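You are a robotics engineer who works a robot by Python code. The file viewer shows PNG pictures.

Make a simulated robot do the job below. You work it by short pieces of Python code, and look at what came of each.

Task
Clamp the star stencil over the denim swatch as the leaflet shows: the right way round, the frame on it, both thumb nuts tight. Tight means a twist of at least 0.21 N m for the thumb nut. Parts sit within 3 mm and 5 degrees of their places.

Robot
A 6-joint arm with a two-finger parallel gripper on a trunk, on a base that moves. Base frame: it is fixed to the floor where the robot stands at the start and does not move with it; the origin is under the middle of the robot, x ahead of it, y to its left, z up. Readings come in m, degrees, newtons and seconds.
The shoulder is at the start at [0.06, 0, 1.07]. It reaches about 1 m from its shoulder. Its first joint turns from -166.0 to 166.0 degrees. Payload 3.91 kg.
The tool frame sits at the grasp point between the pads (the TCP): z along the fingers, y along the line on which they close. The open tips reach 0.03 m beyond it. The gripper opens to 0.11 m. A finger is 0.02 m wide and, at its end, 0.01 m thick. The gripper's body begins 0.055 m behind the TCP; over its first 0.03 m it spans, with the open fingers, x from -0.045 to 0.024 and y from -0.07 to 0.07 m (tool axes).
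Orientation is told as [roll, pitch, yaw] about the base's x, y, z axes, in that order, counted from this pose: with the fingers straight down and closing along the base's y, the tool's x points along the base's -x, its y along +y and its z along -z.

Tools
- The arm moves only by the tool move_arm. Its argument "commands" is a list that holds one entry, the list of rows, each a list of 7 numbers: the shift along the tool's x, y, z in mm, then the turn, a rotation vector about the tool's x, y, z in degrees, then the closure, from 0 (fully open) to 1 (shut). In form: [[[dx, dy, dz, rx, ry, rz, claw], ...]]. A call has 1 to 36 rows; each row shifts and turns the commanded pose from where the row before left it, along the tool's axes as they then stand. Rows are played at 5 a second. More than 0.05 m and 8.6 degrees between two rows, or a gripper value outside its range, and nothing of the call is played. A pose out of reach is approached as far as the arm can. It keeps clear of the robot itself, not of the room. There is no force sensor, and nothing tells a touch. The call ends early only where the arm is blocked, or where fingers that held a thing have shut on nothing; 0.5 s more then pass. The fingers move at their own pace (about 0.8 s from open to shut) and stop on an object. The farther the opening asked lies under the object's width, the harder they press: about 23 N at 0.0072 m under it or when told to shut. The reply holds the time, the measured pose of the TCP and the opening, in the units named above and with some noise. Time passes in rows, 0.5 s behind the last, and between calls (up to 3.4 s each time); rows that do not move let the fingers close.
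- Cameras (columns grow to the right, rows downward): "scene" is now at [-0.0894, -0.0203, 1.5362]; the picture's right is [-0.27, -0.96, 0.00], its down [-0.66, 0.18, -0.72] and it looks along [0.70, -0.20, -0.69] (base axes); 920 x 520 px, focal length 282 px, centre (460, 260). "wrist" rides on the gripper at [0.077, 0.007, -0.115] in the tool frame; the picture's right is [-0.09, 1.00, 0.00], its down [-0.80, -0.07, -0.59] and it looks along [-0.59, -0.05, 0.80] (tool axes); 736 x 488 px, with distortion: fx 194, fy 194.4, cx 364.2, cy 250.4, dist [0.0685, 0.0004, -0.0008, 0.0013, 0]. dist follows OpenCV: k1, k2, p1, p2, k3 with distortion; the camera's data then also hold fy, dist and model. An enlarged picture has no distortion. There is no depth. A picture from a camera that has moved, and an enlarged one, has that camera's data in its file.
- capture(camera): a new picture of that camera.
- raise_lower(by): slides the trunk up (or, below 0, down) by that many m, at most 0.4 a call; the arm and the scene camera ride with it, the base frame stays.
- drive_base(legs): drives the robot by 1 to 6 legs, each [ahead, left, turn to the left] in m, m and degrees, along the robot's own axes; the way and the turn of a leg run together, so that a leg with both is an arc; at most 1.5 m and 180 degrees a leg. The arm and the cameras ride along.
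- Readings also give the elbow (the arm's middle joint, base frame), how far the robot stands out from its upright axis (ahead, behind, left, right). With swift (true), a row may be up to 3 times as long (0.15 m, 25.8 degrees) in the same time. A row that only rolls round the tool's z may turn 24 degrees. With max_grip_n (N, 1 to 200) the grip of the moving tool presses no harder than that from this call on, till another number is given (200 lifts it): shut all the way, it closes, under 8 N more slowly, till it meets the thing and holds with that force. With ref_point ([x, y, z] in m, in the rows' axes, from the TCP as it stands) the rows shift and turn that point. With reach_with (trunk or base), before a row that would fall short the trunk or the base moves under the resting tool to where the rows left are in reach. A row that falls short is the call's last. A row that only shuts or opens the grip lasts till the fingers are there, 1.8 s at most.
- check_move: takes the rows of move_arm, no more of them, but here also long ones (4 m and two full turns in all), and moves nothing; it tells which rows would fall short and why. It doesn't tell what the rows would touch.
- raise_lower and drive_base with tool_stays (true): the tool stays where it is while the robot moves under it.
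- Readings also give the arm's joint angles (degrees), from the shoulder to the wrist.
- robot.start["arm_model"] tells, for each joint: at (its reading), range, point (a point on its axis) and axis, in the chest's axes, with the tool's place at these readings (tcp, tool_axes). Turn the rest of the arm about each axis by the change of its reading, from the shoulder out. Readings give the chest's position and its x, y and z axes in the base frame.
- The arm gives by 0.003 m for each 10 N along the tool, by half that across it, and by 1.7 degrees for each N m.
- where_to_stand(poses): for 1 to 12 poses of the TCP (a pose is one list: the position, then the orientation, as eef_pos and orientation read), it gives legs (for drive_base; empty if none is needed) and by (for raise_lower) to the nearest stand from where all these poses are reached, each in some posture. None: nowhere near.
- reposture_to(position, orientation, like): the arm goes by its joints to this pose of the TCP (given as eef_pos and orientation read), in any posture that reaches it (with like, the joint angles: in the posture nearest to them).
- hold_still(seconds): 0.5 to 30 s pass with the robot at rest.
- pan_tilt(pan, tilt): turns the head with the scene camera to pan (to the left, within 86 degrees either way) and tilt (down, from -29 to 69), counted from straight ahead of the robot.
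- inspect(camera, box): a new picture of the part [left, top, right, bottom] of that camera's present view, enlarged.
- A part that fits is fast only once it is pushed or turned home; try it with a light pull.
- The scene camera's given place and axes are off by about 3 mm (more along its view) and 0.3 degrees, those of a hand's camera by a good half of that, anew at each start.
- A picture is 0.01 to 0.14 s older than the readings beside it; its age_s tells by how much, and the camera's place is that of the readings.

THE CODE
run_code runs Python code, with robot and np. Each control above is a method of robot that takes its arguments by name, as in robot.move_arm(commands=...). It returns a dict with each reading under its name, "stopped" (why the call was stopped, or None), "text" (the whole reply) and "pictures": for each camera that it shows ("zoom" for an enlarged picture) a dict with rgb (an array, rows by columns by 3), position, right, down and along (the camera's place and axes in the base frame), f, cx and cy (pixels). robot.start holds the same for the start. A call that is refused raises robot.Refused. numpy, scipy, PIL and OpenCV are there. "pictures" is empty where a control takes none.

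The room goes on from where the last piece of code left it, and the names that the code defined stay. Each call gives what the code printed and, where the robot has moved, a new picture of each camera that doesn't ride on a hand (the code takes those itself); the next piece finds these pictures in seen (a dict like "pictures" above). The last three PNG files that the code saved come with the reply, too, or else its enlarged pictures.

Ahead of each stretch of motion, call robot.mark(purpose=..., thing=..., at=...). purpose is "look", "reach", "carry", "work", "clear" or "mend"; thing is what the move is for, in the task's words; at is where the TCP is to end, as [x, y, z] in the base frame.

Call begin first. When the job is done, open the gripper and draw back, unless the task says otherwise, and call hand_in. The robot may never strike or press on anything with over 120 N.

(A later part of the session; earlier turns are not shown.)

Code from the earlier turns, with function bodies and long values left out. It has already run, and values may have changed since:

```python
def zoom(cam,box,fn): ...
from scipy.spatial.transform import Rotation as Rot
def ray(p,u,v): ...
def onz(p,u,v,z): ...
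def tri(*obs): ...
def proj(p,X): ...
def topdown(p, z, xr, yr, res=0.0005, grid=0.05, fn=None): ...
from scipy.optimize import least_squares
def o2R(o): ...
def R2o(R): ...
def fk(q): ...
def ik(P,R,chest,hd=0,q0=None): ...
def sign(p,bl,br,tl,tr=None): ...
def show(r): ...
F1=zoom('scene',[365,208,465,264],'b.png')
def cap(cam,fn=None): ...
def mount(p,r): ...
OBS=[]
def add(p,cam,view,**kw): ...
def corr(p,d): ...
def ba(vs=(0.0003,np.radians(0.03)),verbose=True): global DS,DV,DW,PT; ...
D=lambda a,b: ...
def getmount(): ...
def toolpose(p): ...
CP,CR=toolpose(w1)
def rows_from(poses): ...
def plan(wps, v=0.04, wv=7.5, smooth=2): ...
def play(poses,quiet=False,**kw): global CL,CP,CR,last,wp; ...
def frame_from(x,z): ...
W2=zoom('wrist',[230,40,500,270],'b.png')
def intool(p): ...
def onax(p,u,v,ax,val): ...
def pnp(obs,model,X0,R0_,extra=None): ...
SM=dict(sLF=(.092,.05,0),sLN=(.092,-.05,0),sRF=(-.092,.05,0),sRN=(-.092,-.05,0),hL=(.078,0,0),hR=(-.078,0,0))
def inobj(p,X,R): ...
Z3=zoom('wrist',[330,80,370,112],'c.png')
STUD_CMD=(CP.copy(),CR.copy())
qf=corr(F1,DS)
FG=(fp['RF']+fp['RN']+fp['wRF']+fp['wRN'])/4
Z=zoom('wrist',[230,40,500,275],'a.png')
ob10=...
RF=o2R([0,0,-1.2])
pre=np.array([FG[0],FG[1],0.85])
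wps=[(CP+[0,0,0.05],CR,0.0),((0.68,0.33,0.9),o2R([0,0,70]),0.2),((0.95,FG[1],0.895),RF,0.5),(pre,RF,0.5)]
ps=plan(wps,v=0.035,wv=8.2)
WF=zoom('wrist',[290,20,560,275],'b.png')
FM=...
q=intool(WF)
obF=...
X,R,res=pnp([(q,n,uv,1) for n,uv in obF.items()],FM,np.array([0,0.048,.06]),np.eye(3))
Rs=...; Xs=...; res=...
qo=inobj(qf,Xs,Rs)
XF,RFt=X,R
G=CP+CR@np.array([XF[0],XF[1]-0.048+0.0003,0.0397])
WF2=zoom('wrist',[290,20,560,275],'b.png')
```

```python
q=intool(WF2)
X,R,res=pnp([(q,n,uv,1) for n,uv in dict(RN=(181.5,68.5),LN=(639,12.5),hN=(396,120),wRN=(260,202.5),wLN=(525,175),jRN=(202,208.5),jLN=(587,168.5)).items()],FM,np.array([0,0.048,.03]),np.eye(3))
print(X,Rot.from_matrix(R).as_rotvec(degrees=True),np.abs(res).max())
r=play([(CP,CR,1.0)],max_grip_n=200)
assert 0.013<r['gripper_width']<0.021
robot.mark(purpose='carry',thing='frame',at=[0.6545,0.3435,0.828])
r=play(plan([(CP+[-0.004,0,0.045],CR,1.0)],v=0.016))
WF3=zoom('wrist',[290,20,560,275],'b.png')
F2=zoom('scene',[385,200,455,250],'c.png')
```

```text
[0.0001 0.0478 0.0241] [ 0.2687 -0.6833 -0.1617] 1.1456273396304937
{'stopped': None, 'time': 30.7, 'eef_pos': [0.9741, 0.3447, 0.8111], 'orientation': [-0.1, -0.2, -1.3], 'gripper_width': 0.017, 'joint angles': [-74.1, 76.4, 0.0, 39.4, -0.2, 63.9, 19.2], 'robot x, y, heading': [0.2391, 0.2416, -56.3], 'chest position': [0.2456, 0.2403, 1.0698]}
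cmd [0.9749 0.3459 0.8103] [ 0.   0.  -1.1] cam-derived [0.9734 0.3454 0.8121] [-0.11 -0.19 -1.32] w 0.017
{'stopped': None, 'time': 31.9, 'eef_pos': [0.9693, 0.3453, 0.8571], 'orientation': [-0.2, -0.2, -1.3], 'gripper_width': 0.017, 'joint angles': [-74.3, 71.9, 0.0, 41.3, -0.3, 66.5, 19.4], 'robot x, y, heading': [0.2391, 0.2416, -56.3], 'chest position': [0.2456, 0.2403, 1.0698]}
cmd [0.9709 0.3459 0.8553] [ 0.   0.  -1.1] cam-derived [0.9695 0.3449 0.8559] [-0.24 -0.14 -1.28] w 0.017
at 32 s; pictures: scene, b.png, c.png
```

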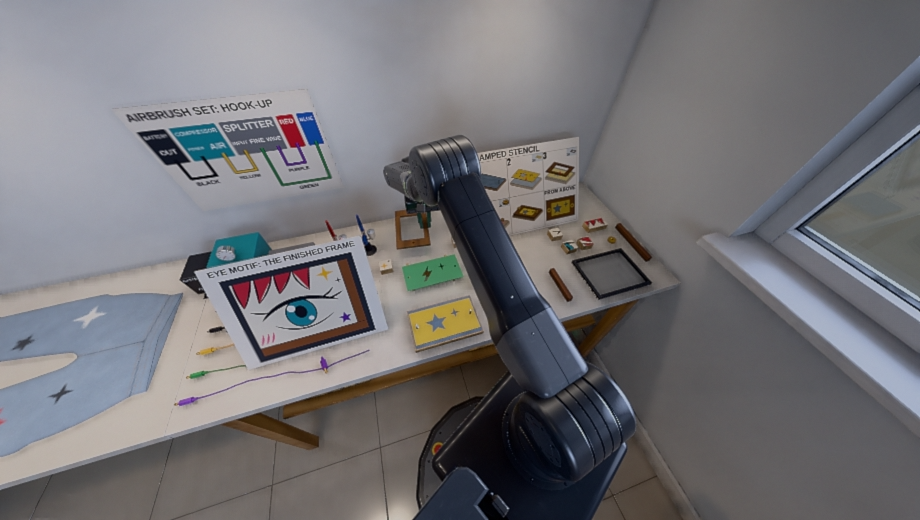

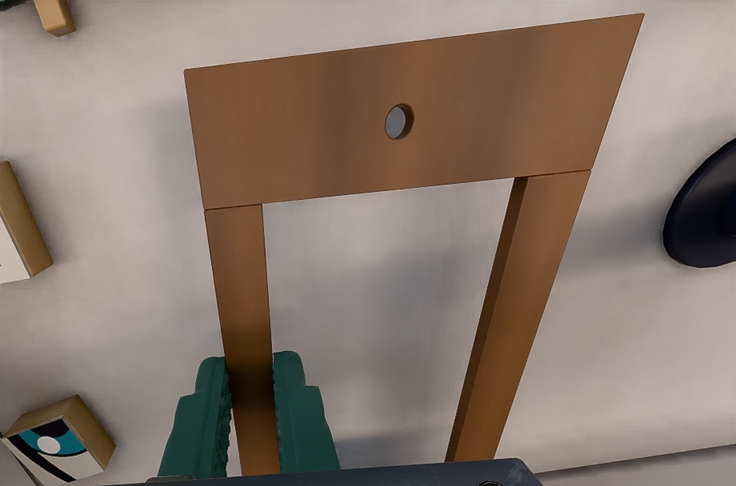

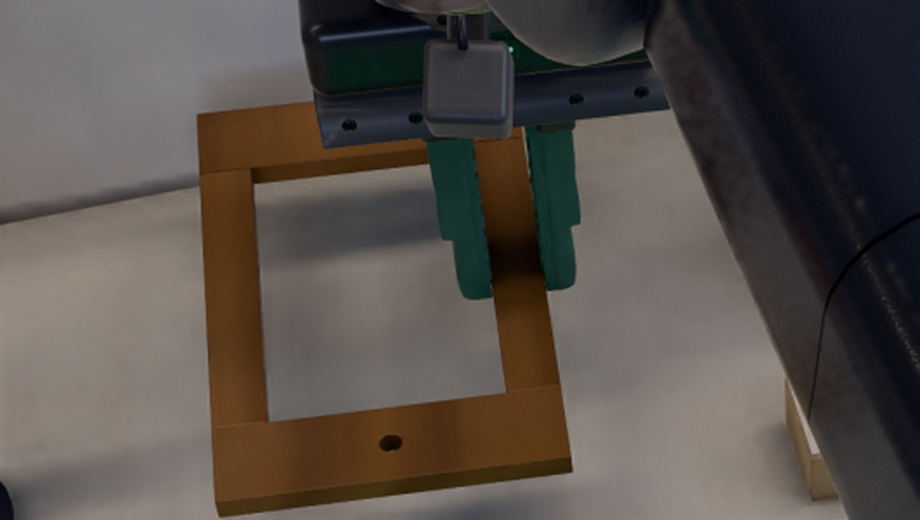

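```python
q=intool(WF3)
XH,RH,res=pnp([(q,n,uv,1) for n,uv in dict(RN=(184,69.5),LN=(644,13),hN=(399,121),wRN=(262.5,204),wLN=(528.5,176.5),jRN=(204,209.5),jLN=(591,170)).items()],FM,np.array([0,0.048,.03]),np.eye(3))
print(XH,Rot.from_matrix(RH).as_rotvec(degrees=True),np.abs(res).max())
hN_t=XH+RH@FM['hN'];print(hN_t)
stud_t=onax(intool(Z3),347,280.5,2,0.0092);print(stud_t)
STR=STUD_CMD[0]+STUD_CMD[1]@stud_t; STR[2]=0.8165
STL=STR+0.156*np.array([np.cos(np.radians(96.05)),np.sin(np.radians(96.05)),0]);print(STR,STL)
RP=o2R([0,0,96.1])
H=STR-RP@hN_t;H[2]=0.8535;print(H)
wps=[((0.90,0.325,0.895),o2R([0,0,15]),1),((0.76,0.305,0.9),o2R([0,0,62]),1),((H[0]+.004,H[1]-.004,0.885),o2R([0,0,95]),1),(H,RP,1)]
ps=plan(wps,v=0.025,wv=7.5);print(len(ps))
r=play(ps)
WF4=zoom('wrist',[290,20,560,275],'a.png')
Z=zoom('wrist',[420,68,460,104],'b.png')
Z2=zoom('scene',[398,282,490,354],'c.png')
```

```text
[-0.0002  0.0484  0.0234] [ 0.0874 -0.7064 -0.1443] 1.2791834263696273
[0.0778 0.0482 0.0243]
[0.079  0.0004 0.0092]
[0.6148 0.2599 0.8165] [0.5983 0.415  0.8165]
[0.6545 0.3424 0.8535]
17
{'stopped': None, 'time': 36.4, 'eef_pos': [0.6545, 0.3415, 0.8524], 'orientation': [-0.2, 0.0, 95.6], 'gripper_width': 0.017, 'joint angles': [-87.5, 46.7, 0.0, 106.0, 0.0, 27.1, -64.5], 'robot x, y, heading': [0.2391, 0.2416, -56.3], 'chest position': [0.2433, 0.2414, 1.0699]}
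cmd [0.6545 0.3424 0.8535] [ 0.   0.  96.1] cam-derived [0.6527 0.3431 0.8535] [-0.07 -0.03 95.73] w 0.017
at 36 s; pictures: scene, a.png, b.png, c.png
```

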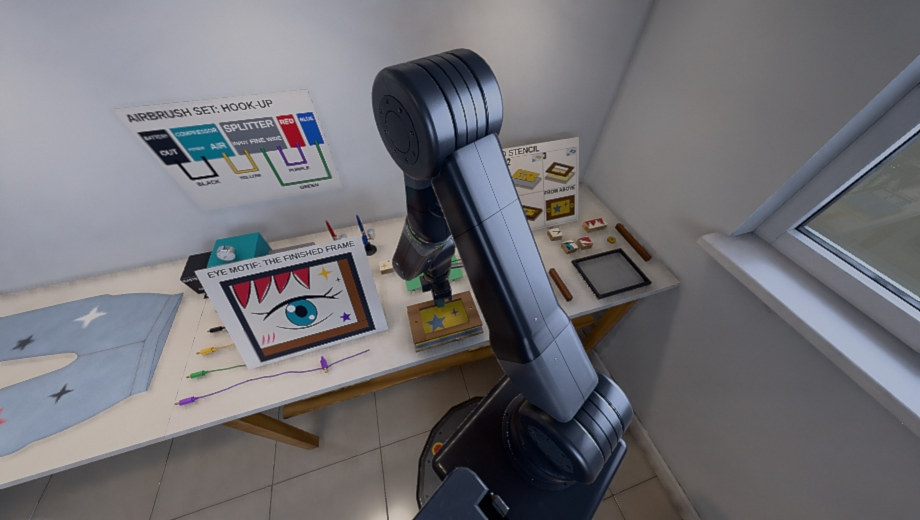

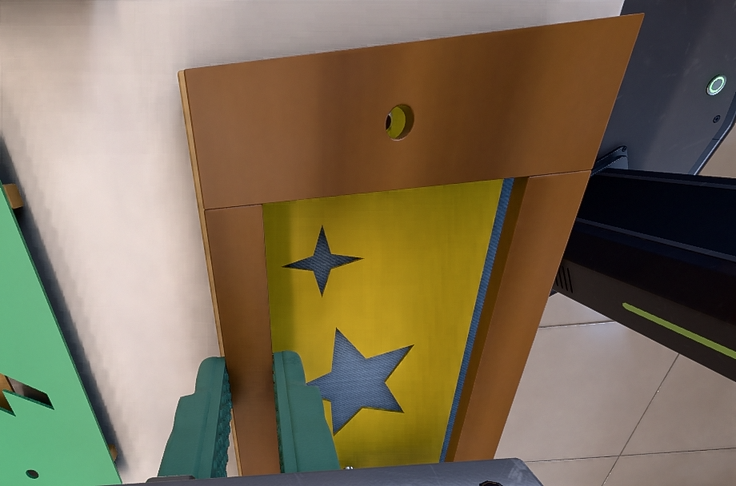

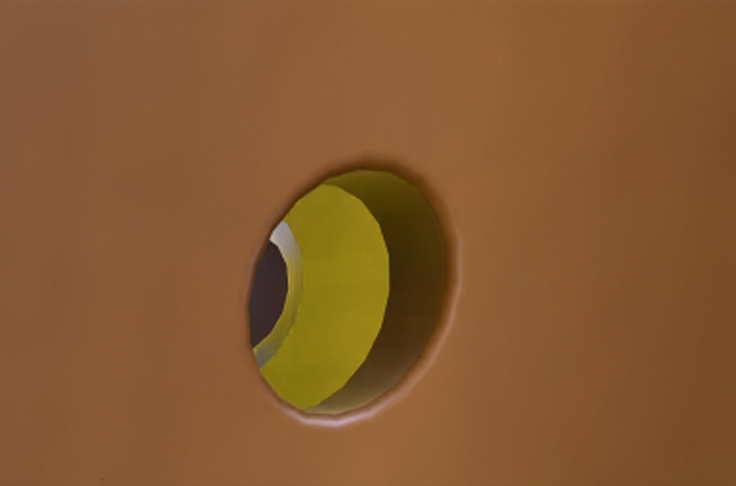

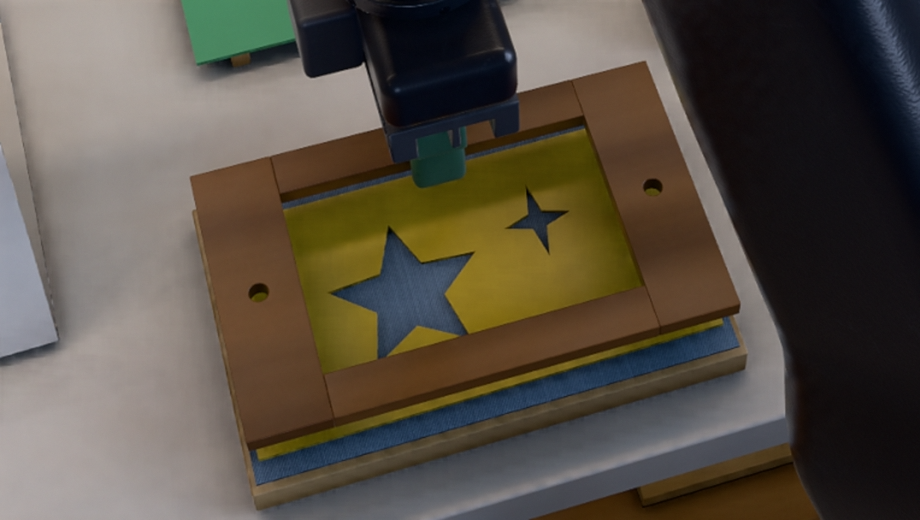

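```python
def fitcirc(p,uvs,z,rad=None):
    P=np.array([onax(p,*uv,2,z)[:2] for uv in uvs])
    if rad is None:
        s=least_squares(lambda x:np.linalg.norm(P-x[:2],axis=1)-x[2],np.r_[P.mean(0),.003],x_scale=1e-3,gtol=1e-15)
    else:
        c=fitcirc(p,uvs,z)
        s=least_squares(lambda x:np.linalg.norm(P-x,axis=1)-rad,c[:2],x_scale=1e-3,gtol=1e-15)
    return s.x
q=intool(Z)
st=fitcirc(q,[(270,240),(281,252),(287,272),(287,292),(281,315),(268,335),(254,347)],0.037,0.002)
hb=fitcirc(q,[(325,184),(350,192),(372,212),(388,255),(386,305),(373,350),(349,386),(318,406)],0.0323)
ht=fitcirc(q,[(365,169),(420,190),(450,250),(438,325),(400,385),(335,415),(275,393),(250,325),(262,255),(305,193)],0.0243)
print(st,hb,ht)
qb=corr(Z2,DS)
a=onz(qb,258,293,.8300);b=onz(qb,653,187,.8290);print(a,b,np.linalg.norm(a-b),np.degrees(np.arctan2(*(a-b)[[1,0]])))
Xs,Rs,res=pnp([(qb,n,uv,1) for n,uv in dict(RF=(190,177),RN=(645,61),LN=(741,306),LF=(247,442),hF=(258,293),hN=(653,187),wRF=(279,193),wRN=(584,115),wLN=(643,287),wLF=(324,375)).items()],FM,np.array([.606,.338,.83]),RP)
print(Xs,R2o(Rs),np.abs(res).max())
q=intool(WF4)
obs=[(q,n,uv,1) for n,uv in dict(a1=(323,224),a2=(364,258),a3=(322,297.5),a4=(281,267),b1=(336.5,327),b2=(414.5,344.5),b3=(404,412.5),b4=(334,436)).items()]
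X,R,res=pnp(obs,SM,np.array([0,0.048,.057]),np.eye(3),extra=lambda X,R:np.r_[R[:2,2]*400,(X[2]-0.0567)*1000])
print(X,Rot.from_matrix(R).as_rotvec(degrees=True),np.abs(res).max(),X+R@SM['hL'],X+R@SM['hR'],XH+RH@FM['hF'])
Zf=zoom('wrist',[395,250,435,276],'a.png')
print(proj(intool(Zf),[[-0.078,0.0486,0.057],[-0.0743,0.0486,0.057],[-0.075,0.0486,0.057]]))
```

```text
[0.0782 0.0474] [0.0776 0.0485 0.0038] [0.0777 0.0484 0.0037]
[0.5962 0.4162 0.83  ] [0.6125 0.2605 0.829 ] 0.1565771584736047 95.95873716824295
[0.605  0.3383 0.8281] [-0.5456 -0.3117 95.7613] 1.6554339271687013
[-0.0005  0.0474  0.0563] [-0.0143 -0.0052 -0.5286] 1.0642446806434123 [0.0775 0.0467 0.0563] [-0.0785  0.0481  0.0563] [-0.0782  0.0486  0.0224]
[[288.8077 303.6257]
 [291.56   264.0095]
 [291.0353 271.563 ]]
at 36 s; pictures: a.png
```

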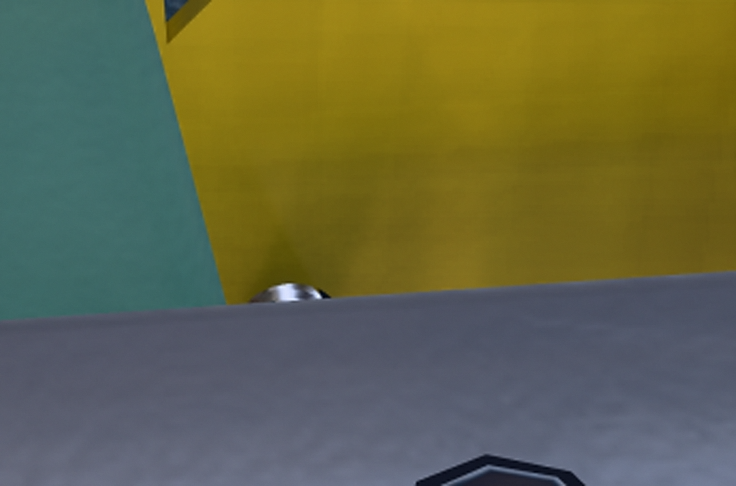

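```python
P=CP+[0.0006,-0.0003,-0.0037]
r=play(plan([(P,o2R([0,0,96.27]),1)],v=0.003))
Z=zoom('wrist',[420,68,460,104],'b.png')
Z2=zoom('scene',[398,282,490,354],'c.png')
Zf=zoom('wrist',[395,250,435,276],'a.png')
```

```text
{'stopped': None, 'time': 37.2, 'eef_pos': [0.6539, 0.3402, 0.8491], 'orientation': [-0.1, 0.0, 96.2], 'gripper_width': 0.017, 'joint angles': [-87.4, 47.1, 0.0, 105.8, -0.1, 26.9, -65.1], 'robot x, y, heading': [0.2391, 0.2416, -56.3], 'chest position': [0.2433, 0.2414, 1.0699]}
cmd [0.6551 0.3421 0.8498] [ 0.    0.   96.27] cam-derived [0.656  0.3422 0.8494] [-0.14  0.09 96.19] w 0.017
at 37 s; pictures: scene, b.png, c.png, a.png
```

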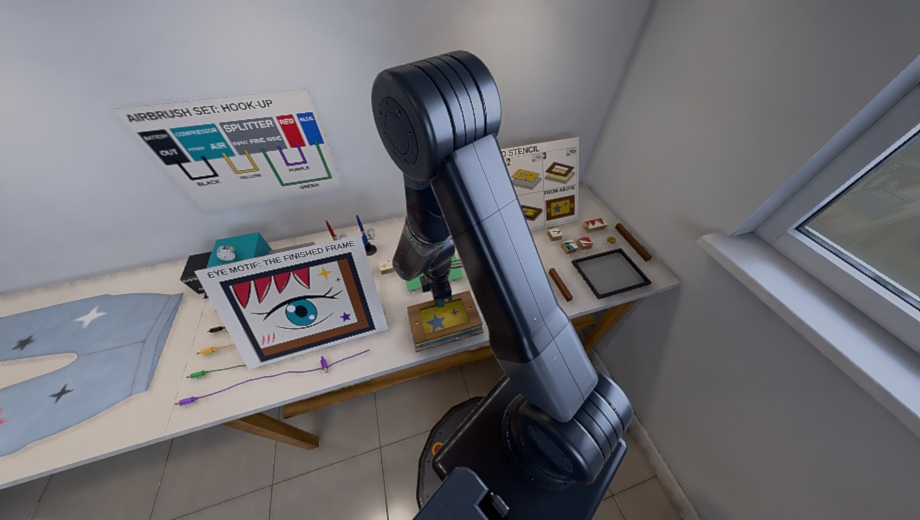

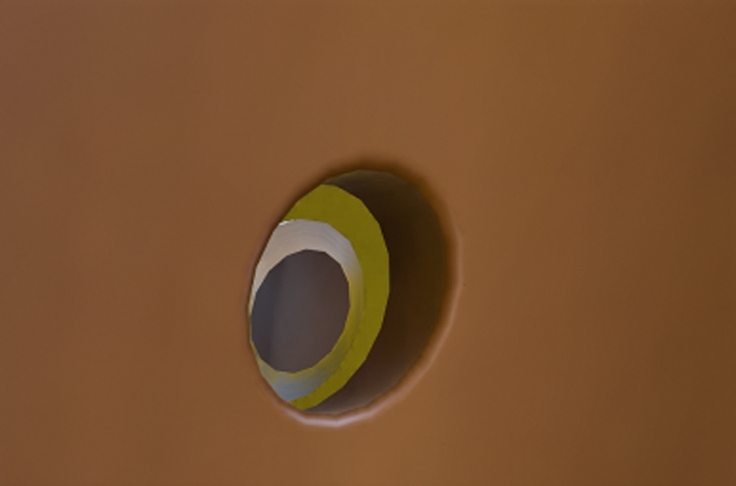

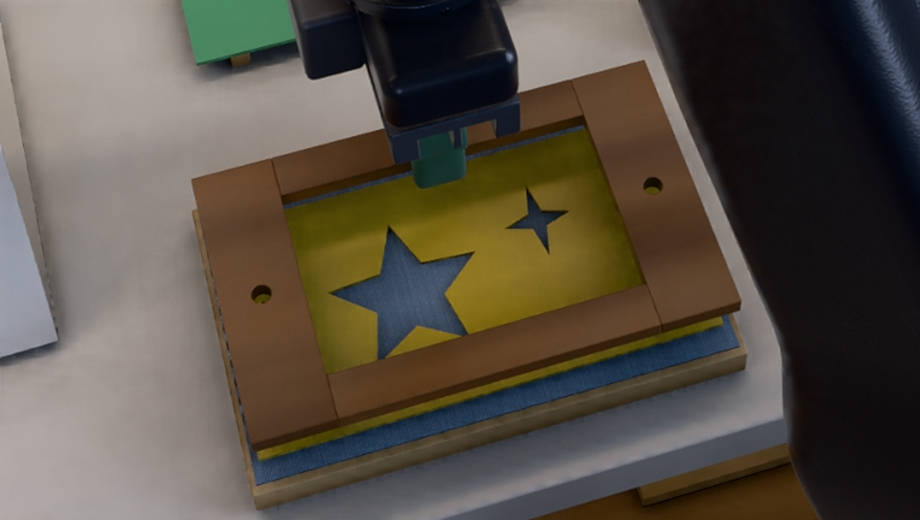

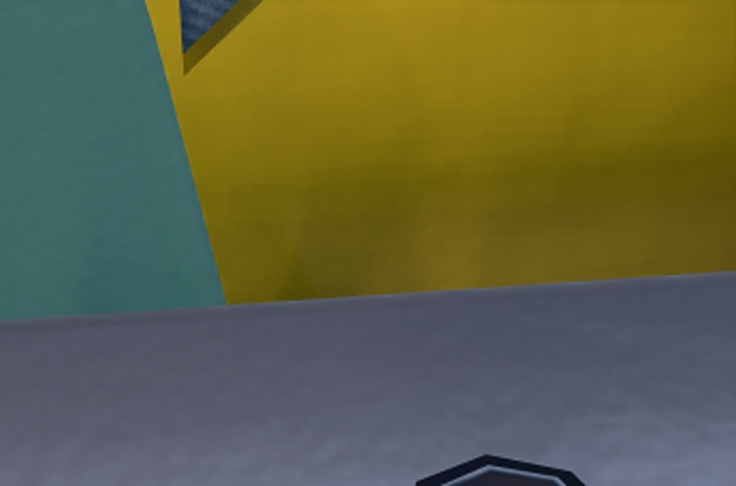

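```python
q=intool(Z); st=onax(q,300.5,311,2,0.0331);print(st,hb)
qb=corr(Z2,DS)
a=onz(qb,261,294.5,.8262);b=onz(qb,652.5,186,.8252);print(a,b,np.degrees(np.arctan2(*(a-b)[[1,0]])))
assert np.linalg.norm(st[:2]-hb[:2])<0.0009 and np.linalg.norm(a[:2]-[0.5973,0.4158])<0.0012
d=CR@np.r_[st[:2]-hb[:2],0]*0.8;print(d)
P0=CP.copy()
ps=[(P0+d+[0,0,-dz],CR,1) for dz in (0.0008,0.0025,0.005,0.009,0.013,0.017,0.020,0.0215)]
r=play(ps)
WF4=zoom('wrist',[290,20,560,275],'a.png')
Z2=zoom('scene',[398,282,490,354],'c.png')
```

```text
[0.0773 0.0489 0.0331] [0.0776 0.0485 0.0038]
[0.5973 0.4154 0.8262] [0.615  0.2599 0.8252] 96.47882824986489
[-0.0003  0.0002  0.    ]
{'stopped': None, 'time': 39.1, 'eef_pos': [0.6529, 0.342, 0.8287], 'orientation': [-0.1, 0.0, 96.2], 'gripper_width': 0.017, 'joint angles': [-87.4, 50.2, 0.0, 105.6, -0.1, 24.0, -65.1], 'robot x, y, heading': [0.2392, 0.2416, -56.3], 'chest position': [0.2434, 0.2414, 1.0699]}
cmd [0.6547 0.3423 0.8283] [ 0.    0.   96.27] cam-derived [0.6545 0.3431 0.8282] [-0.09 -0.08 96.17] w 0.017
at 39 s; pictures: scene, a.png, c.png
```

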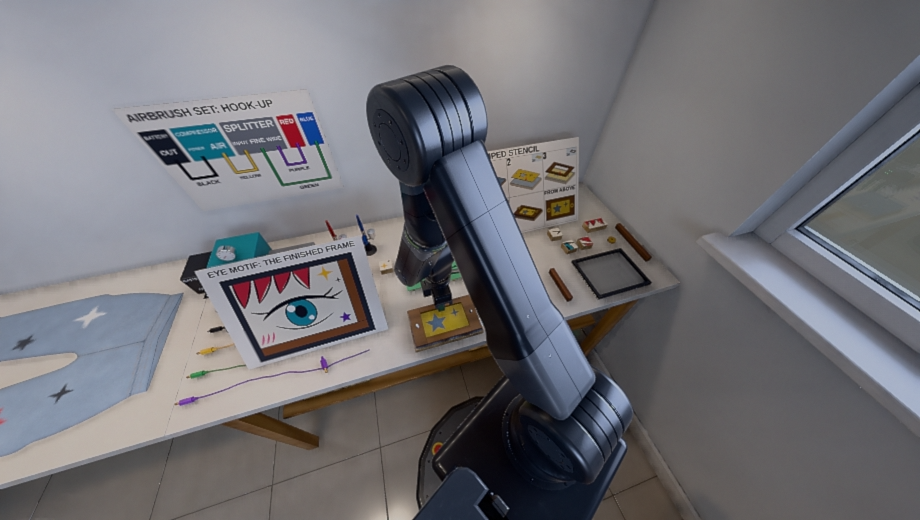

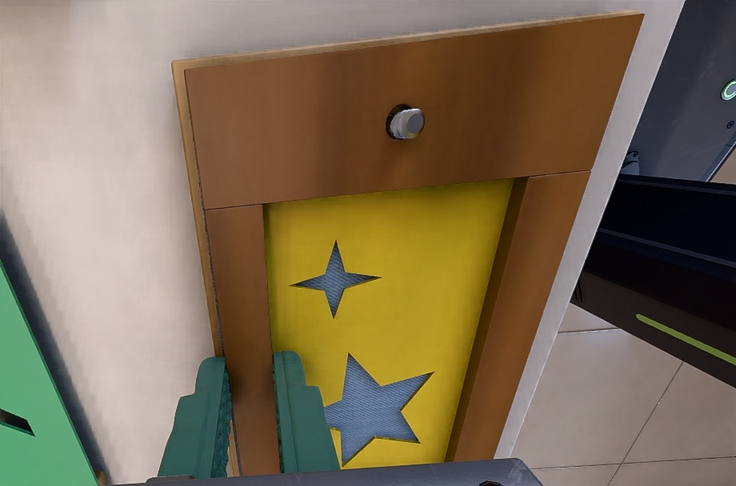

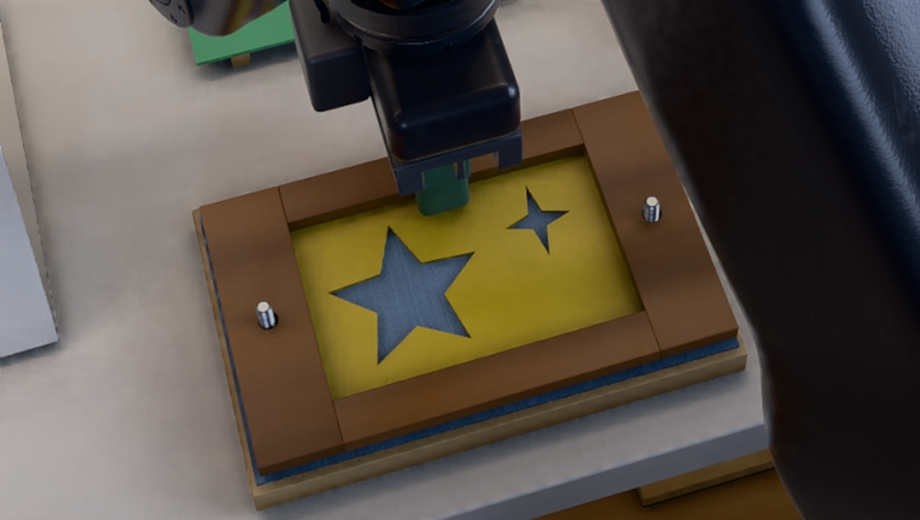

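```python
robot.mark(purpose='clear',thing='frame',at=(CP+[0,0,0.04]).tolist())
r=play([(CP+[0,0,-0.0004],CR,1.0),(CP+[0,0,-0.0004],CR,0.68)],quiet=True)
N1=PT['n1'].copy()
RN=o2R([0,0,163]); pre=np.array([N1[0],N1[1],0.847])
robot.mark(purpose='reach',thing='thumb nut',at=[N1[0],N1[1],0.812])
wps=[(CP+[0,0,0.045],CR,0.68),((N1[0]-.003,N1[1]+.012,0.882),o2R([0,0,160]),0.56),(pre,RN,0.56)]
ps=plan(wps,v=0.03,wv=8.2);print(len(ps))
r=play(ps)
cap('wrist','a.png')
WN=zoom('wrist',[310,160,420,240],'b.png')
Z2=zoom('scene',[398,262,520,354],'c.png')
```

```text
cmd [0.6547 0.3423 0.8279] [ 0.    0.   96.27] cam-derived [0.6547 0.3428 0.8277] [-0.07  0.01 96.19] w 0.0351
12
{'stopped': None, 'time': 43.8, 'eef_pos': [0.7202, 0.1283, 0.8466], 'orientation': [0.0, 0.2, 162.8], 'gripper_width': 0.0489, 'joint angles': [-56.8, 49.8, 0.0, 98.7, 0.0, 31.4, -162.3], 'robot x, y, heading': [0.2391, 0.2416, -56.3], 'chest position': [0.2452, 0.2383, 1.0703]}
cmd [0.7215 0.1302 0.847 ] [  0.   0. 163.] cam-derived [0.7206 0.1305 0.8473] [ -0.     0.05 162.78] w 0.0489
at 44 s; pictures: scene, a.png, b.png, c.png
```

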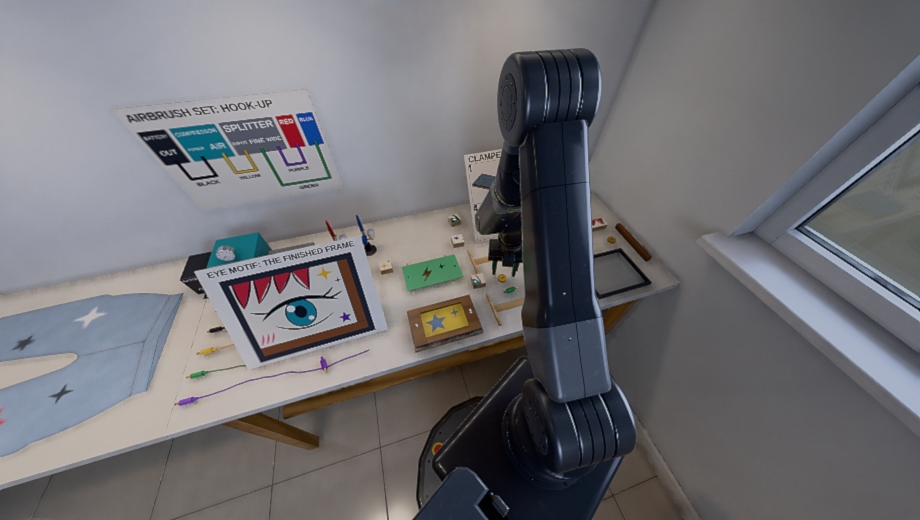

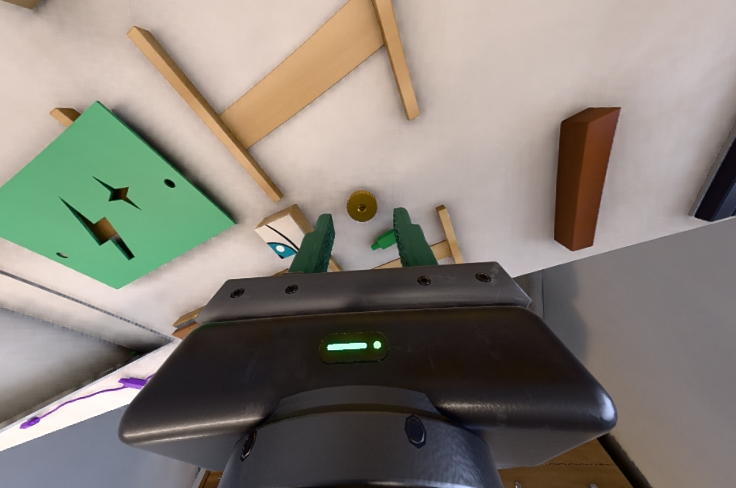

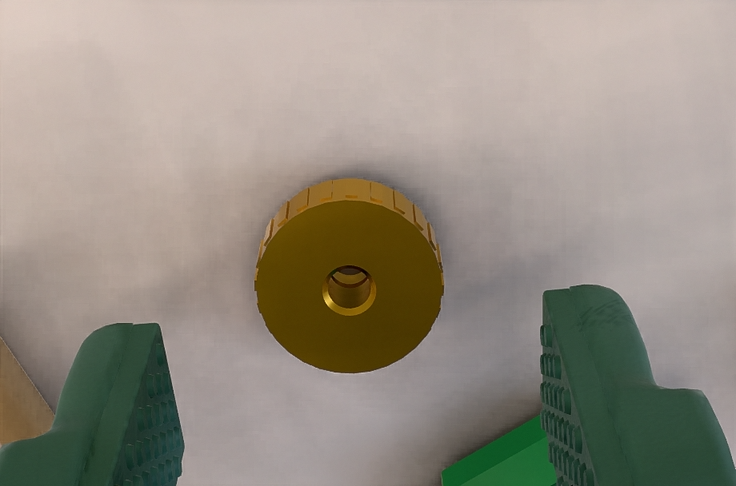

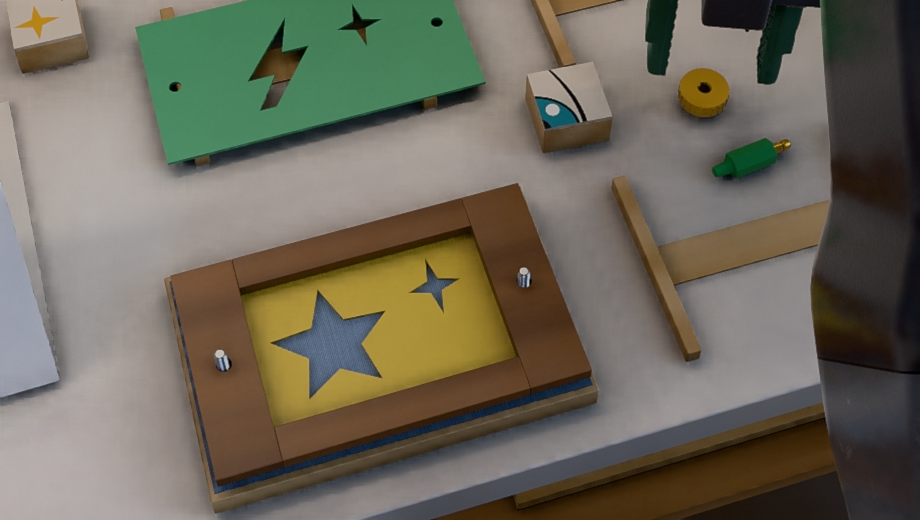

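```python
DW0,DS0=DW.copy(),DS.copy()
add(WN,'w','wn',n1=(349,290.5))
add(WF,'w','wf',fRN=(199,89),fLN=(546.5,47),fhN=(365,128),fwRF=(277,446.5),fwLF=(418,437))
add(F1,'s','s1',fRN=(611,406),fLN=(308,446),fhN=(457,394.5),fwLF=(337,157),fwRF=(527,135))
add(W2,'w','w2',rF=(0,0)); OBS.pop()
ba(vs=(0.0007,np.radians(0.06)))
DW1=DW.copy(); DW,DS=DW0,DS0
q=intool(WN)
rim=[(349,200),(300,213),(268,243),(257,275),(262,315),(290,353),(320,369),(355,373),(395,361),(425,335),(441,298),(435,255),(400,215)]
for z in (0.0535,0.0555,0.0575):
    print(z,onax(q,349,290.5,2,z),fitcirc(q,rim,z))
for z in (0.0655,0.0675,0.0695): print('bottom edge',z,onax(q,345,178,2,z))
print(getmount()[0])
```

```text
scene [-4.1302  1.994  -3.2781] [-0.2763  0.1671 -0.0441] wrist [ 1.8724 -0.0751 -0.3488] [ 0.0578 -0.0316 -0.0466] sd [0.6228 1.2285 1.7816] [0.1167 0.1047 0.1015]
bLF [0.6605 0.4421 0.7887] [2.5 0.9 4.6]
bLN [0.5352 0.4287 0.7927] [0.9 0.7 2.6]
bRF [0.6809 0.2472 0.7888] [2.4 0.7 4.6]
bRN [0.5563 0.2347 0.7912] [2.8 1.6 6.9]
fLN [0.8834 0.453  0.7858] [0.8 0.8 2.4]
fRF [1.0725 0.3352 0.7833] [2.4 0.8 3.1]
fRN [0.8811 0.339  0.7861] [0.8 0.6 2.4]
fhN [0.898  0.3956 0.7863] [0.8 0.7 2.5]
fwLF [1.0396 0.4321 0.7858] [2.1 1.  3.2]
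fwRF [1.0382 0.3534 0.7853] [3.8 0.7 4.8]
hL [0.8278 0.1104 0.7938] [0.5 0.4 2.3]
hR [ 0.8254 -0.0454  0.7823] [0.6 0.7 2.3]
lBL [0.894  0.1781 0.7835] [0.8 0.5 2.5]
n1 [0.722  0.1302 0.7931] [0.5 0.4 2.2]
n2 [ 0.8107 -0.309   0.7936] [1.7 1.4 2.7]
sLF [0.878  0.1236 0.7948] [0.7 0.5 2.4]
sLN [0.7782 0.1249 0.7955] [0.5 0.4 2.2]
sRF [ 0.8763 -0.0604  0.7793] [0.9 0.8 2.5]
sRN [ 0.7755 -0.0584  0.7816] [0.7 0.7 2.4]
tL [0.5999 0.4163 0.8124] [2.3 0.8 4.7]
tR [0.6149 0.2606 0.8144] [0.7 0.5 2.5]
rms 0.4292795967796128 [('s1', 'bLN', array([0.1, 2.3]))]
{'s0': [-0.05, -0.01, 0.25, -0.02, 0.02, -0.0], 's1': [-0.14, 0.12, -0.32, 0.01, -0.01, -0.0], 'w0': [-0.05, 0.15, 0.15, -0.01, -0.01, -0.0], 'w1': [-0.33, -0.16, 0.07, 0.01, -0.0, -0.01], 'w2': [0.04, 0.06, 0.05, -0.01, -0.01, 0.01], 'w6': [-0.25, -0.67, -0.49, 0.02, -0.0, -0.0], 'w9': [0.26, 0.58, 0.26, -0.01, 0.01, -0.01], 'wf': [0.45, 0.13, -0.06, 0.0, 0.01, 0.01], 'wn': [0.17, -0.13, -0.03, 0.0, 0.0, 0.0]}
0.0535 [ 0.0015 -0.0009  0.0535] [ 0.0015 -0.0009  0.014 ]
0.0555 [ 0.0006 -0.001   0.0555] [ 0.0006 -0.001   0.0141]
0.0575 [-0.0003 -0.0011  0.0575] [-0.0003 -0.0012  0.0143]
bottom edge 0.0655 [ 0.0145 -0.0004  0.0655]
bottom edge 0.0675 [ 0.0138 -0.0005  0.0675]
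bottom edge 0.0695 [ 0.0131 -0.0006  0.0695]
[ 0.0771  0.0067 -0.1153]
at 44 s; pictures: none, as the robot has not moved
```

```python
G=CP+CR@np.array([0.0007,-0.0005,0.0348])
r=play(plan([(G,CR,0.58)],v=0.014))
NB=[310,175,420,255]
WN2=zoom('wrist',NB,'b.png')
Z2=zoom('scene',[478,258,528,298],'c.png')
```

```text
{'stopped': None, 'time': 44.9, 'eef_pos': [0.7216, 0.1294, 0.8135], 'orientation': [0.0, 0.1, 162.8], 'gripper_width': 0.0463, 'joint angles': [-56.9, 54.5, 0.0, 98.0, 0.0, 27.4, -162.2], 'robot x, y, heading': [0.2392, 0.2416, -56.3], 'chest position': [0.2453, 0.2384, 1.0703]}
cmd [0.7223 0.1304 0.8122] [  0.   0. 163.] cam-derived [0.7216 0.1302 0.8125] [ -0.02  -0.12 162.78] w 0.0463
at 45 s; pictures: scene, b.png, c.png
```

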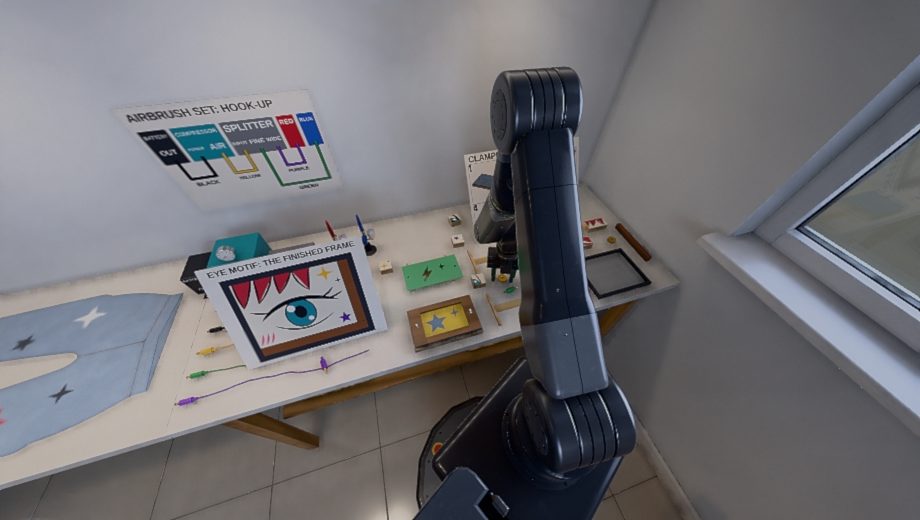

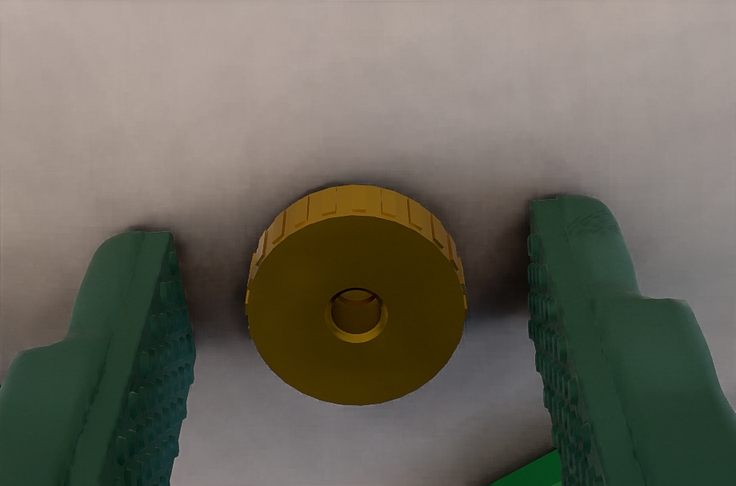

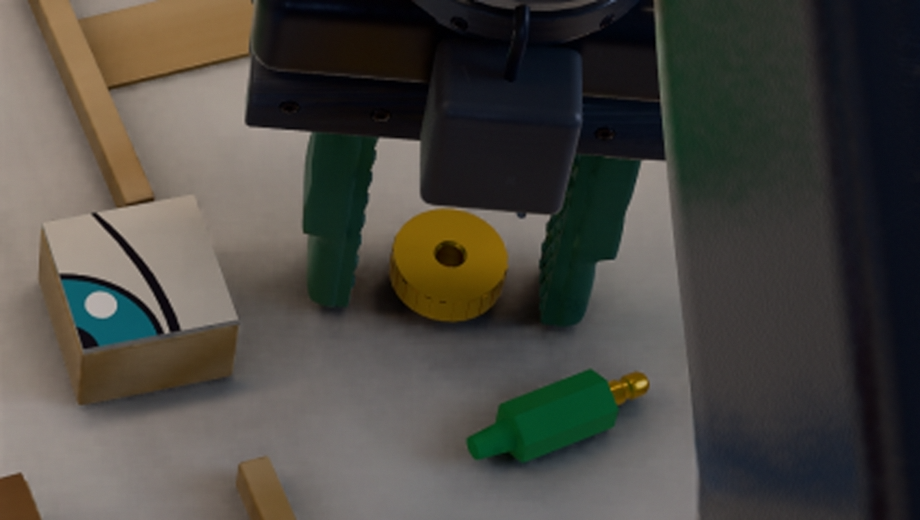

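```python
q=intool(WN2)
rim=[(357,215),(300,229),(262,262),(247,300),(252,335),(280,377),(320,400),(360,405),(405,393),(445,362),(465,320),(456,270),(415,230)]
for z in (0.019,0.02,0.021): print(z,onax(q,356.5,315,2,z),fitcirc(q,rim,z))
print('bottom',onax(q,352,184,0,0.0145))
r=play([(CP,CR,1.0)],max_grip_n=200)
assert 0.024<r['gripper_width']<0.031
RT=o2R([0,0,186]);H=np.array([STR[0],STR[1],0.886])
print(ik(H,RT,np.array(r['chest position']),-56.3,r['joint angles']))
robot.mark(purpose='carry',thing='thumb nut',at=[STR[0],STR[1],0.848])
wps=[(CP+[0,0,0.055],CR,1),((0.66,0.205,0.895),o2R([0,0,178]),1),(H,RT,1)]
r=play(plan(wps,v=0.028))
WN3=zoom('wrist',NB,'a.png')
WN4=zoom('wrist',[250,130,480,275],'b.png')
Z2=zoom('scene',[425,272,505,340],'c.png')
```

```text
0.019 [0.001  0.0003 0.019 ] [0.001  0.0003 0.014 ]
0.02 [0.0004 0.0003 0.02  ] [0.0005 0.0002 0.0141]
0.021 [-0.0002  0.0002  0.021 ] [-0.0001  0.0001  0.0142]
bottom [0.0145 0.0009 0.0292]
{'stopped': None, 'time': 46.0, 'eef_pos': [0.7213, 0.1298, 0.8111], 'orientation': [0.1, -0.3, 162.8], 'gripper_width': 0.0265, 'joint angles': [-57.0, 54.5, 0.0, 98.0, 0.0, 27.6, -162.1], 'robot x, y, heading': [0.2391, 0.2416, -56.3], 'chest position': [0.2453, 0.2384, 1.0703]}
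cmd [0.7223 0.1304 0.8122] [  0.   0. 163.] cam-derived [0.7218 0.1312 0.8119] [  0.05  -0.14 162.85] w 0.0265
(array([ -79.1055,   38.7236,    0.    ,  115.8673,    0.0775,   25.4791,
       -163.2695]), np.float64(1.2500027869488692e-11))
{'stopped': None, 'time': 48.6, 'eef_pos': [0.6127, 0.2591, 0.8851], 'orientation': [0.1, 0.2, -174.3], 'gripper_width': 0.0265, 'joint angles': [-78.9, 38.4, 0.0, 116.3, 0.0, 25.2, -163.2], 'robot x, y, heading': [0.2392, 0.2415, -56.3], 'chest position': [0.2439, 0.2402, 1.0697]}
cmd [0.6148 0.2599 0.886 ] [   0.    0. -174.] cam-derived [0.6134 0.261  0.8866] [  -0.08    0.07 -174.17] w 0.0265
at 49 s; pictures: scene, a.png, b.png, c.png
```

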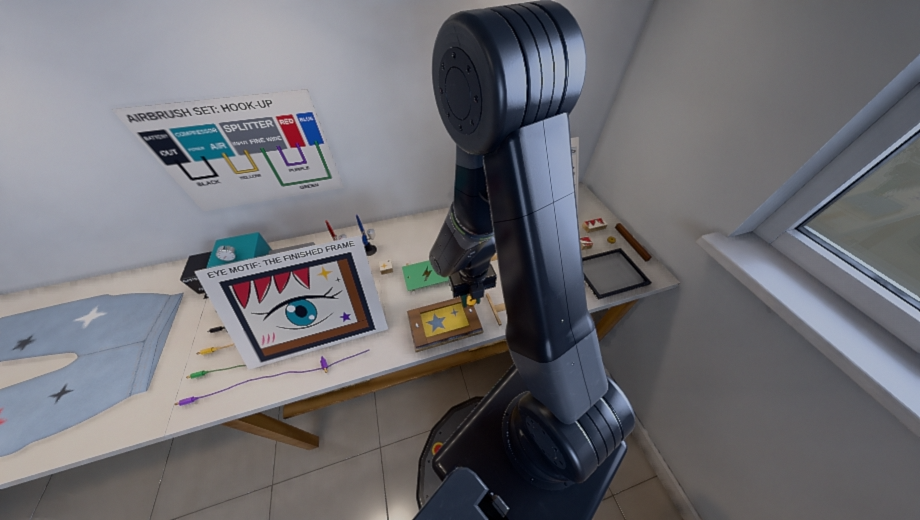

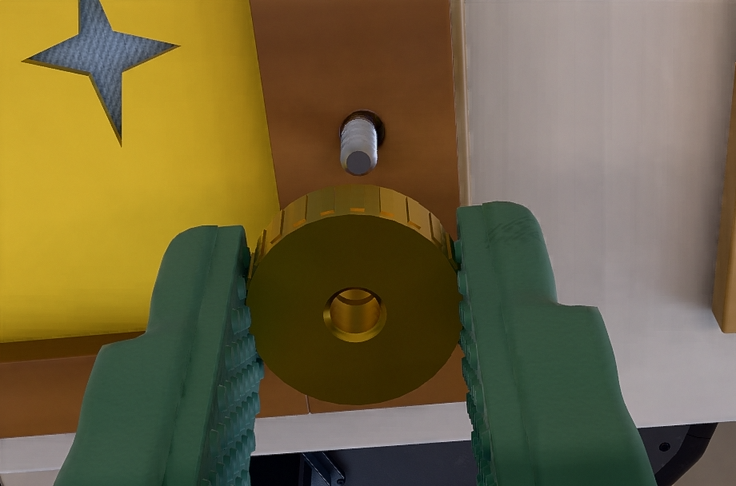

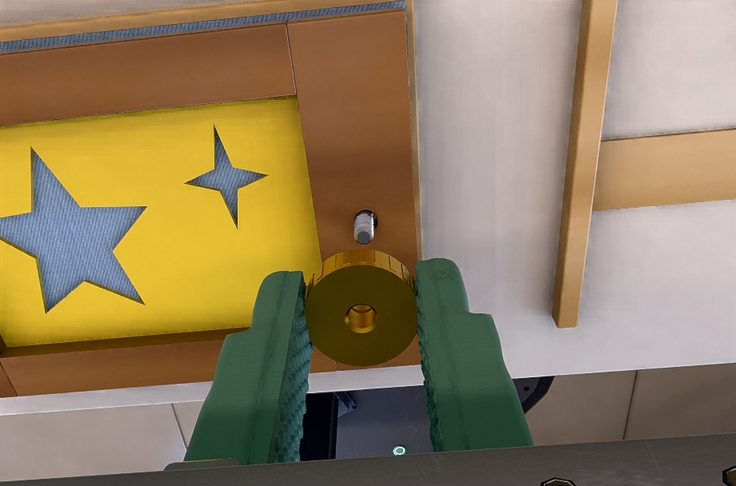

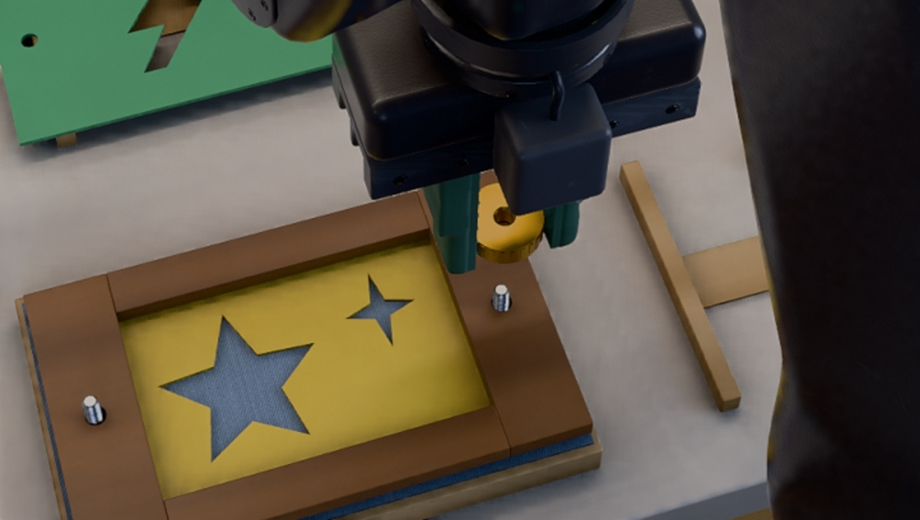

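```python
Zs=zoom('wrist',[348,186,378,206],'a.png')
q=intool(WN4)
obs=[(q,n,uv,1) for n,uv in dict(a1=(270,175),a2=(237.5,228),a3=(184,183),a4=(214.5,123),b1=(148,205.5),b2=(145.5,304.5),b3=(46,314),b5=(31,146)).items()]
Ri=Rot.from_euler('z',90,degrees=True).as_matrix()
X,R,res=pnp(obs,SM,np.array([0,-.078,.089]),Ri,extra=lambda X,R:R[:2,2]*400)
print(X,Rot.from_matrix(R).as_rotvec(degrees=True),np.abs(res).max(),X+R@SM['hL'])
obs=[(q,n,uv,1) for n,uv in dict(RN=(405,9),jRN=(287,22.5),wRN=(293.5,80),jLF=(16,396)).items()]+[(intool(WN3),'jLN',(309,412),.5)]
X,R,res=pnp(obs,FM,np.array([0,-.078,.081]),Ri,extra=lambda X,R:R[:2,2]*400)
print(X,Rot.from_matrix(R).as_rotvec(degrees=True),np.abs(res).max(),X+R@FM['hN'])
q=intool(WN3)
for z in(0.068,0.0695,0.071): print(onax(q,358.5,162,2,z))
print('nut',onax(q,354.5,315,2,0.019))
qb=corr(Z2,DS)
print(onz(qb,501,290,.8155),onz(qb,504,216,.8155+.0505))
```

```text
[ 0.0012 -0.078   0.0883] [ 0.0045 -0.0491 89.5908] 0.9737968301676574 [ 0.0017 -0.      0.0883]
[ 0.0019 -0.0773  0.081 ] [-0.0113 -0.1966 89.6857] 10.867439021822179 [0.0023 0.0007 0.0812]
[0.0014 0.0003 0.068 ]
[0.0008 0.0002 0.0695]
[0.0001 0.0002 0.071 ]
nut [ 0.001 -0.     0.019]
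[0.6135 0.2604 0.8155] [0.6148 0.2608 0.866 ]
at 49 s; pictures: a.png
```

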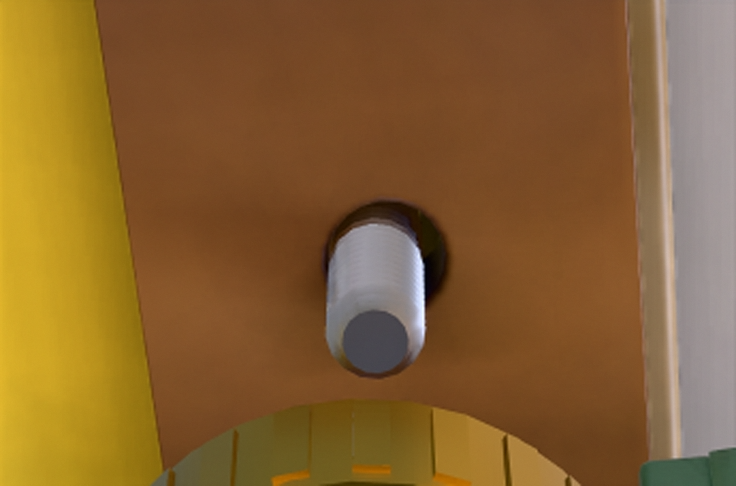

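```python
q=intool(WN3)
refs={n:onax(q,*uv,2,0.0883)-np.array([0.0011,0.0002,0.0688]) for n,uv in dict(a1=(181,45),a2=(121.5,148),a3=(20,61)).items()}
q=intool(WN4)
refs4={n:onax(q,*uv,2,0.0883)-np.array([0.0011,0.0002,0.0688]) for n,uv in dict(a1=(270,175),a2=(237.5,228),a3=(184,183),a4=(214.5,123),b1=(148,205.5),b2=(145.5,304.5),b3=(46,314),b5=(31,146)).items()}
P=CP+[-0.0008,-0.0002,0];P[2]=0.8505
r=play(plan([(P,CR,1)],v=0.014))
WN5=zoom('wrist',NB,'a.png')
WN6=zoom('wrist',[250,130,480,275],'b.png')
Z2=zoom('scene',[445,285,497,325],'c.png')
```

```text
{'stopped': None, 'time': 49.8, 'eef_pos': [0.6111, 0.258, 0.8504], 'orientation': [0.1, 0.2, -174.3], 'gripper_width': 0.0265, 'joint angles': [-78.9, 44.4, 0.0, 116.7, 0.0, 18.8, -163.2], 'robot x, y, heading': [0.2391, 0.2416, -56.3], 'chest position': [0.244, 0.2403, 1.0697]}
cmd [0.614  0.2597 0.8505] [   0.    0. -174.] cam-derived [0.6118 0.2604 0.8511] [   0.08    0.09 -174.2 ] w 0.0265
at 50 s; pictures: scene, a.png, b.png, c.png
```

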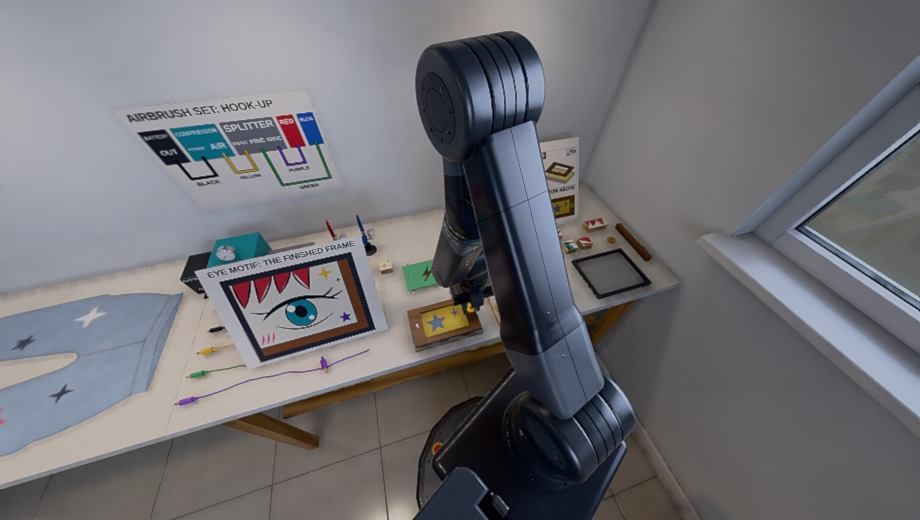

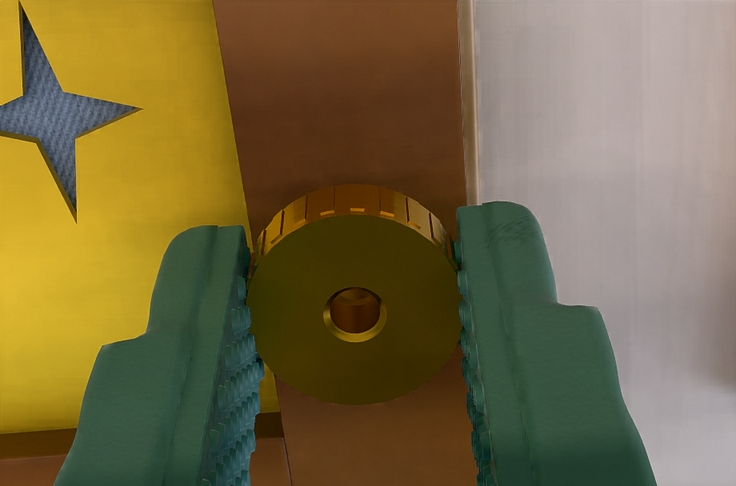

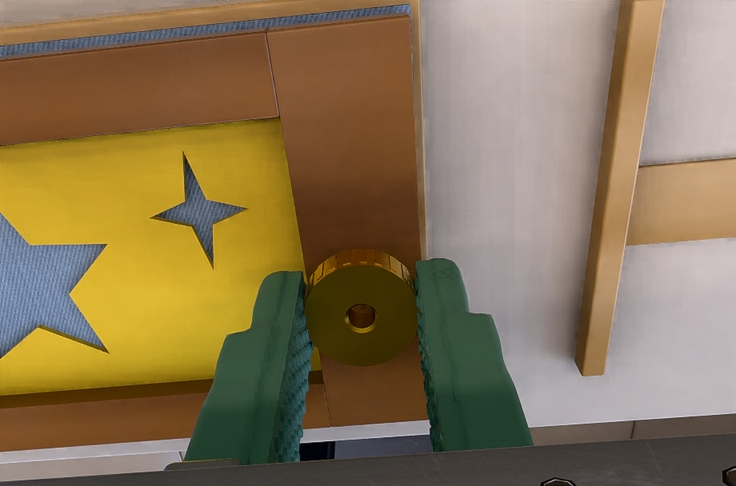

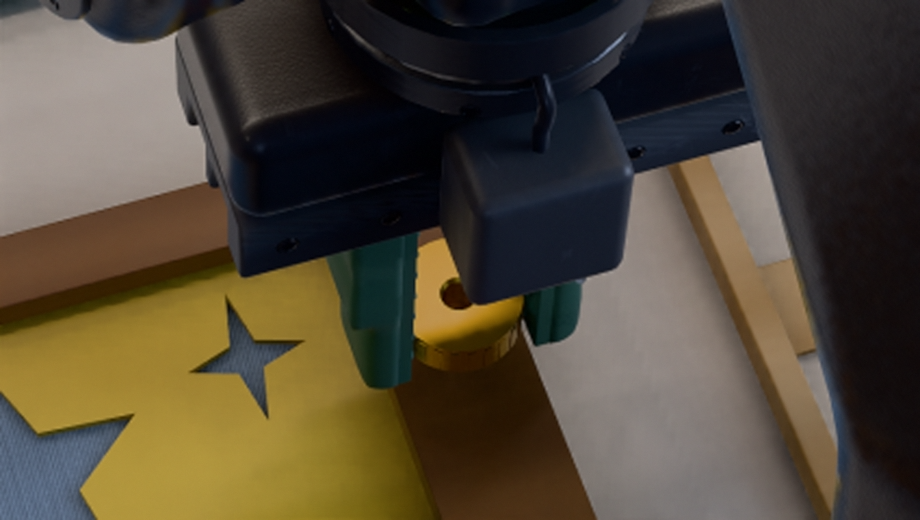

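```python
q=intool(WN6)
obs=[(q,n,uv,1) for n,uv in dict(a1=(249,208),a2=(213.5,270),a3=(149.5,217.5),a4=(183.5,149.5),b1=(108.5,243.5),b2=(109.5,353)).items()]
X,R,res=pnp(obs,refs4,np.array([0,0,.033]),np.eye(3),extra=lambda X,R:np.r_[R[:2,2]*2000,R[0,1]*1000])
print(X,Rot.from_matrix(R).as_rotvec(degrees=True),np.abs(res).max())
q=intool(WN5)
for n,uv in dict(a1=(144,108),a2=(77,224)).items(): print(onax(q,*uv,2,0.0528)-refs[n])
```

```text
[ 0.0032 -0.0006  0.0333] [-0.     -0.0006 -0.0008] 1.3656096218548441
[ 0.0033 -0.0004  0.0333]
[ 0.0033 -0.0004  0.0333]
at 50 s; pictures: none, as the robot has not moved
```

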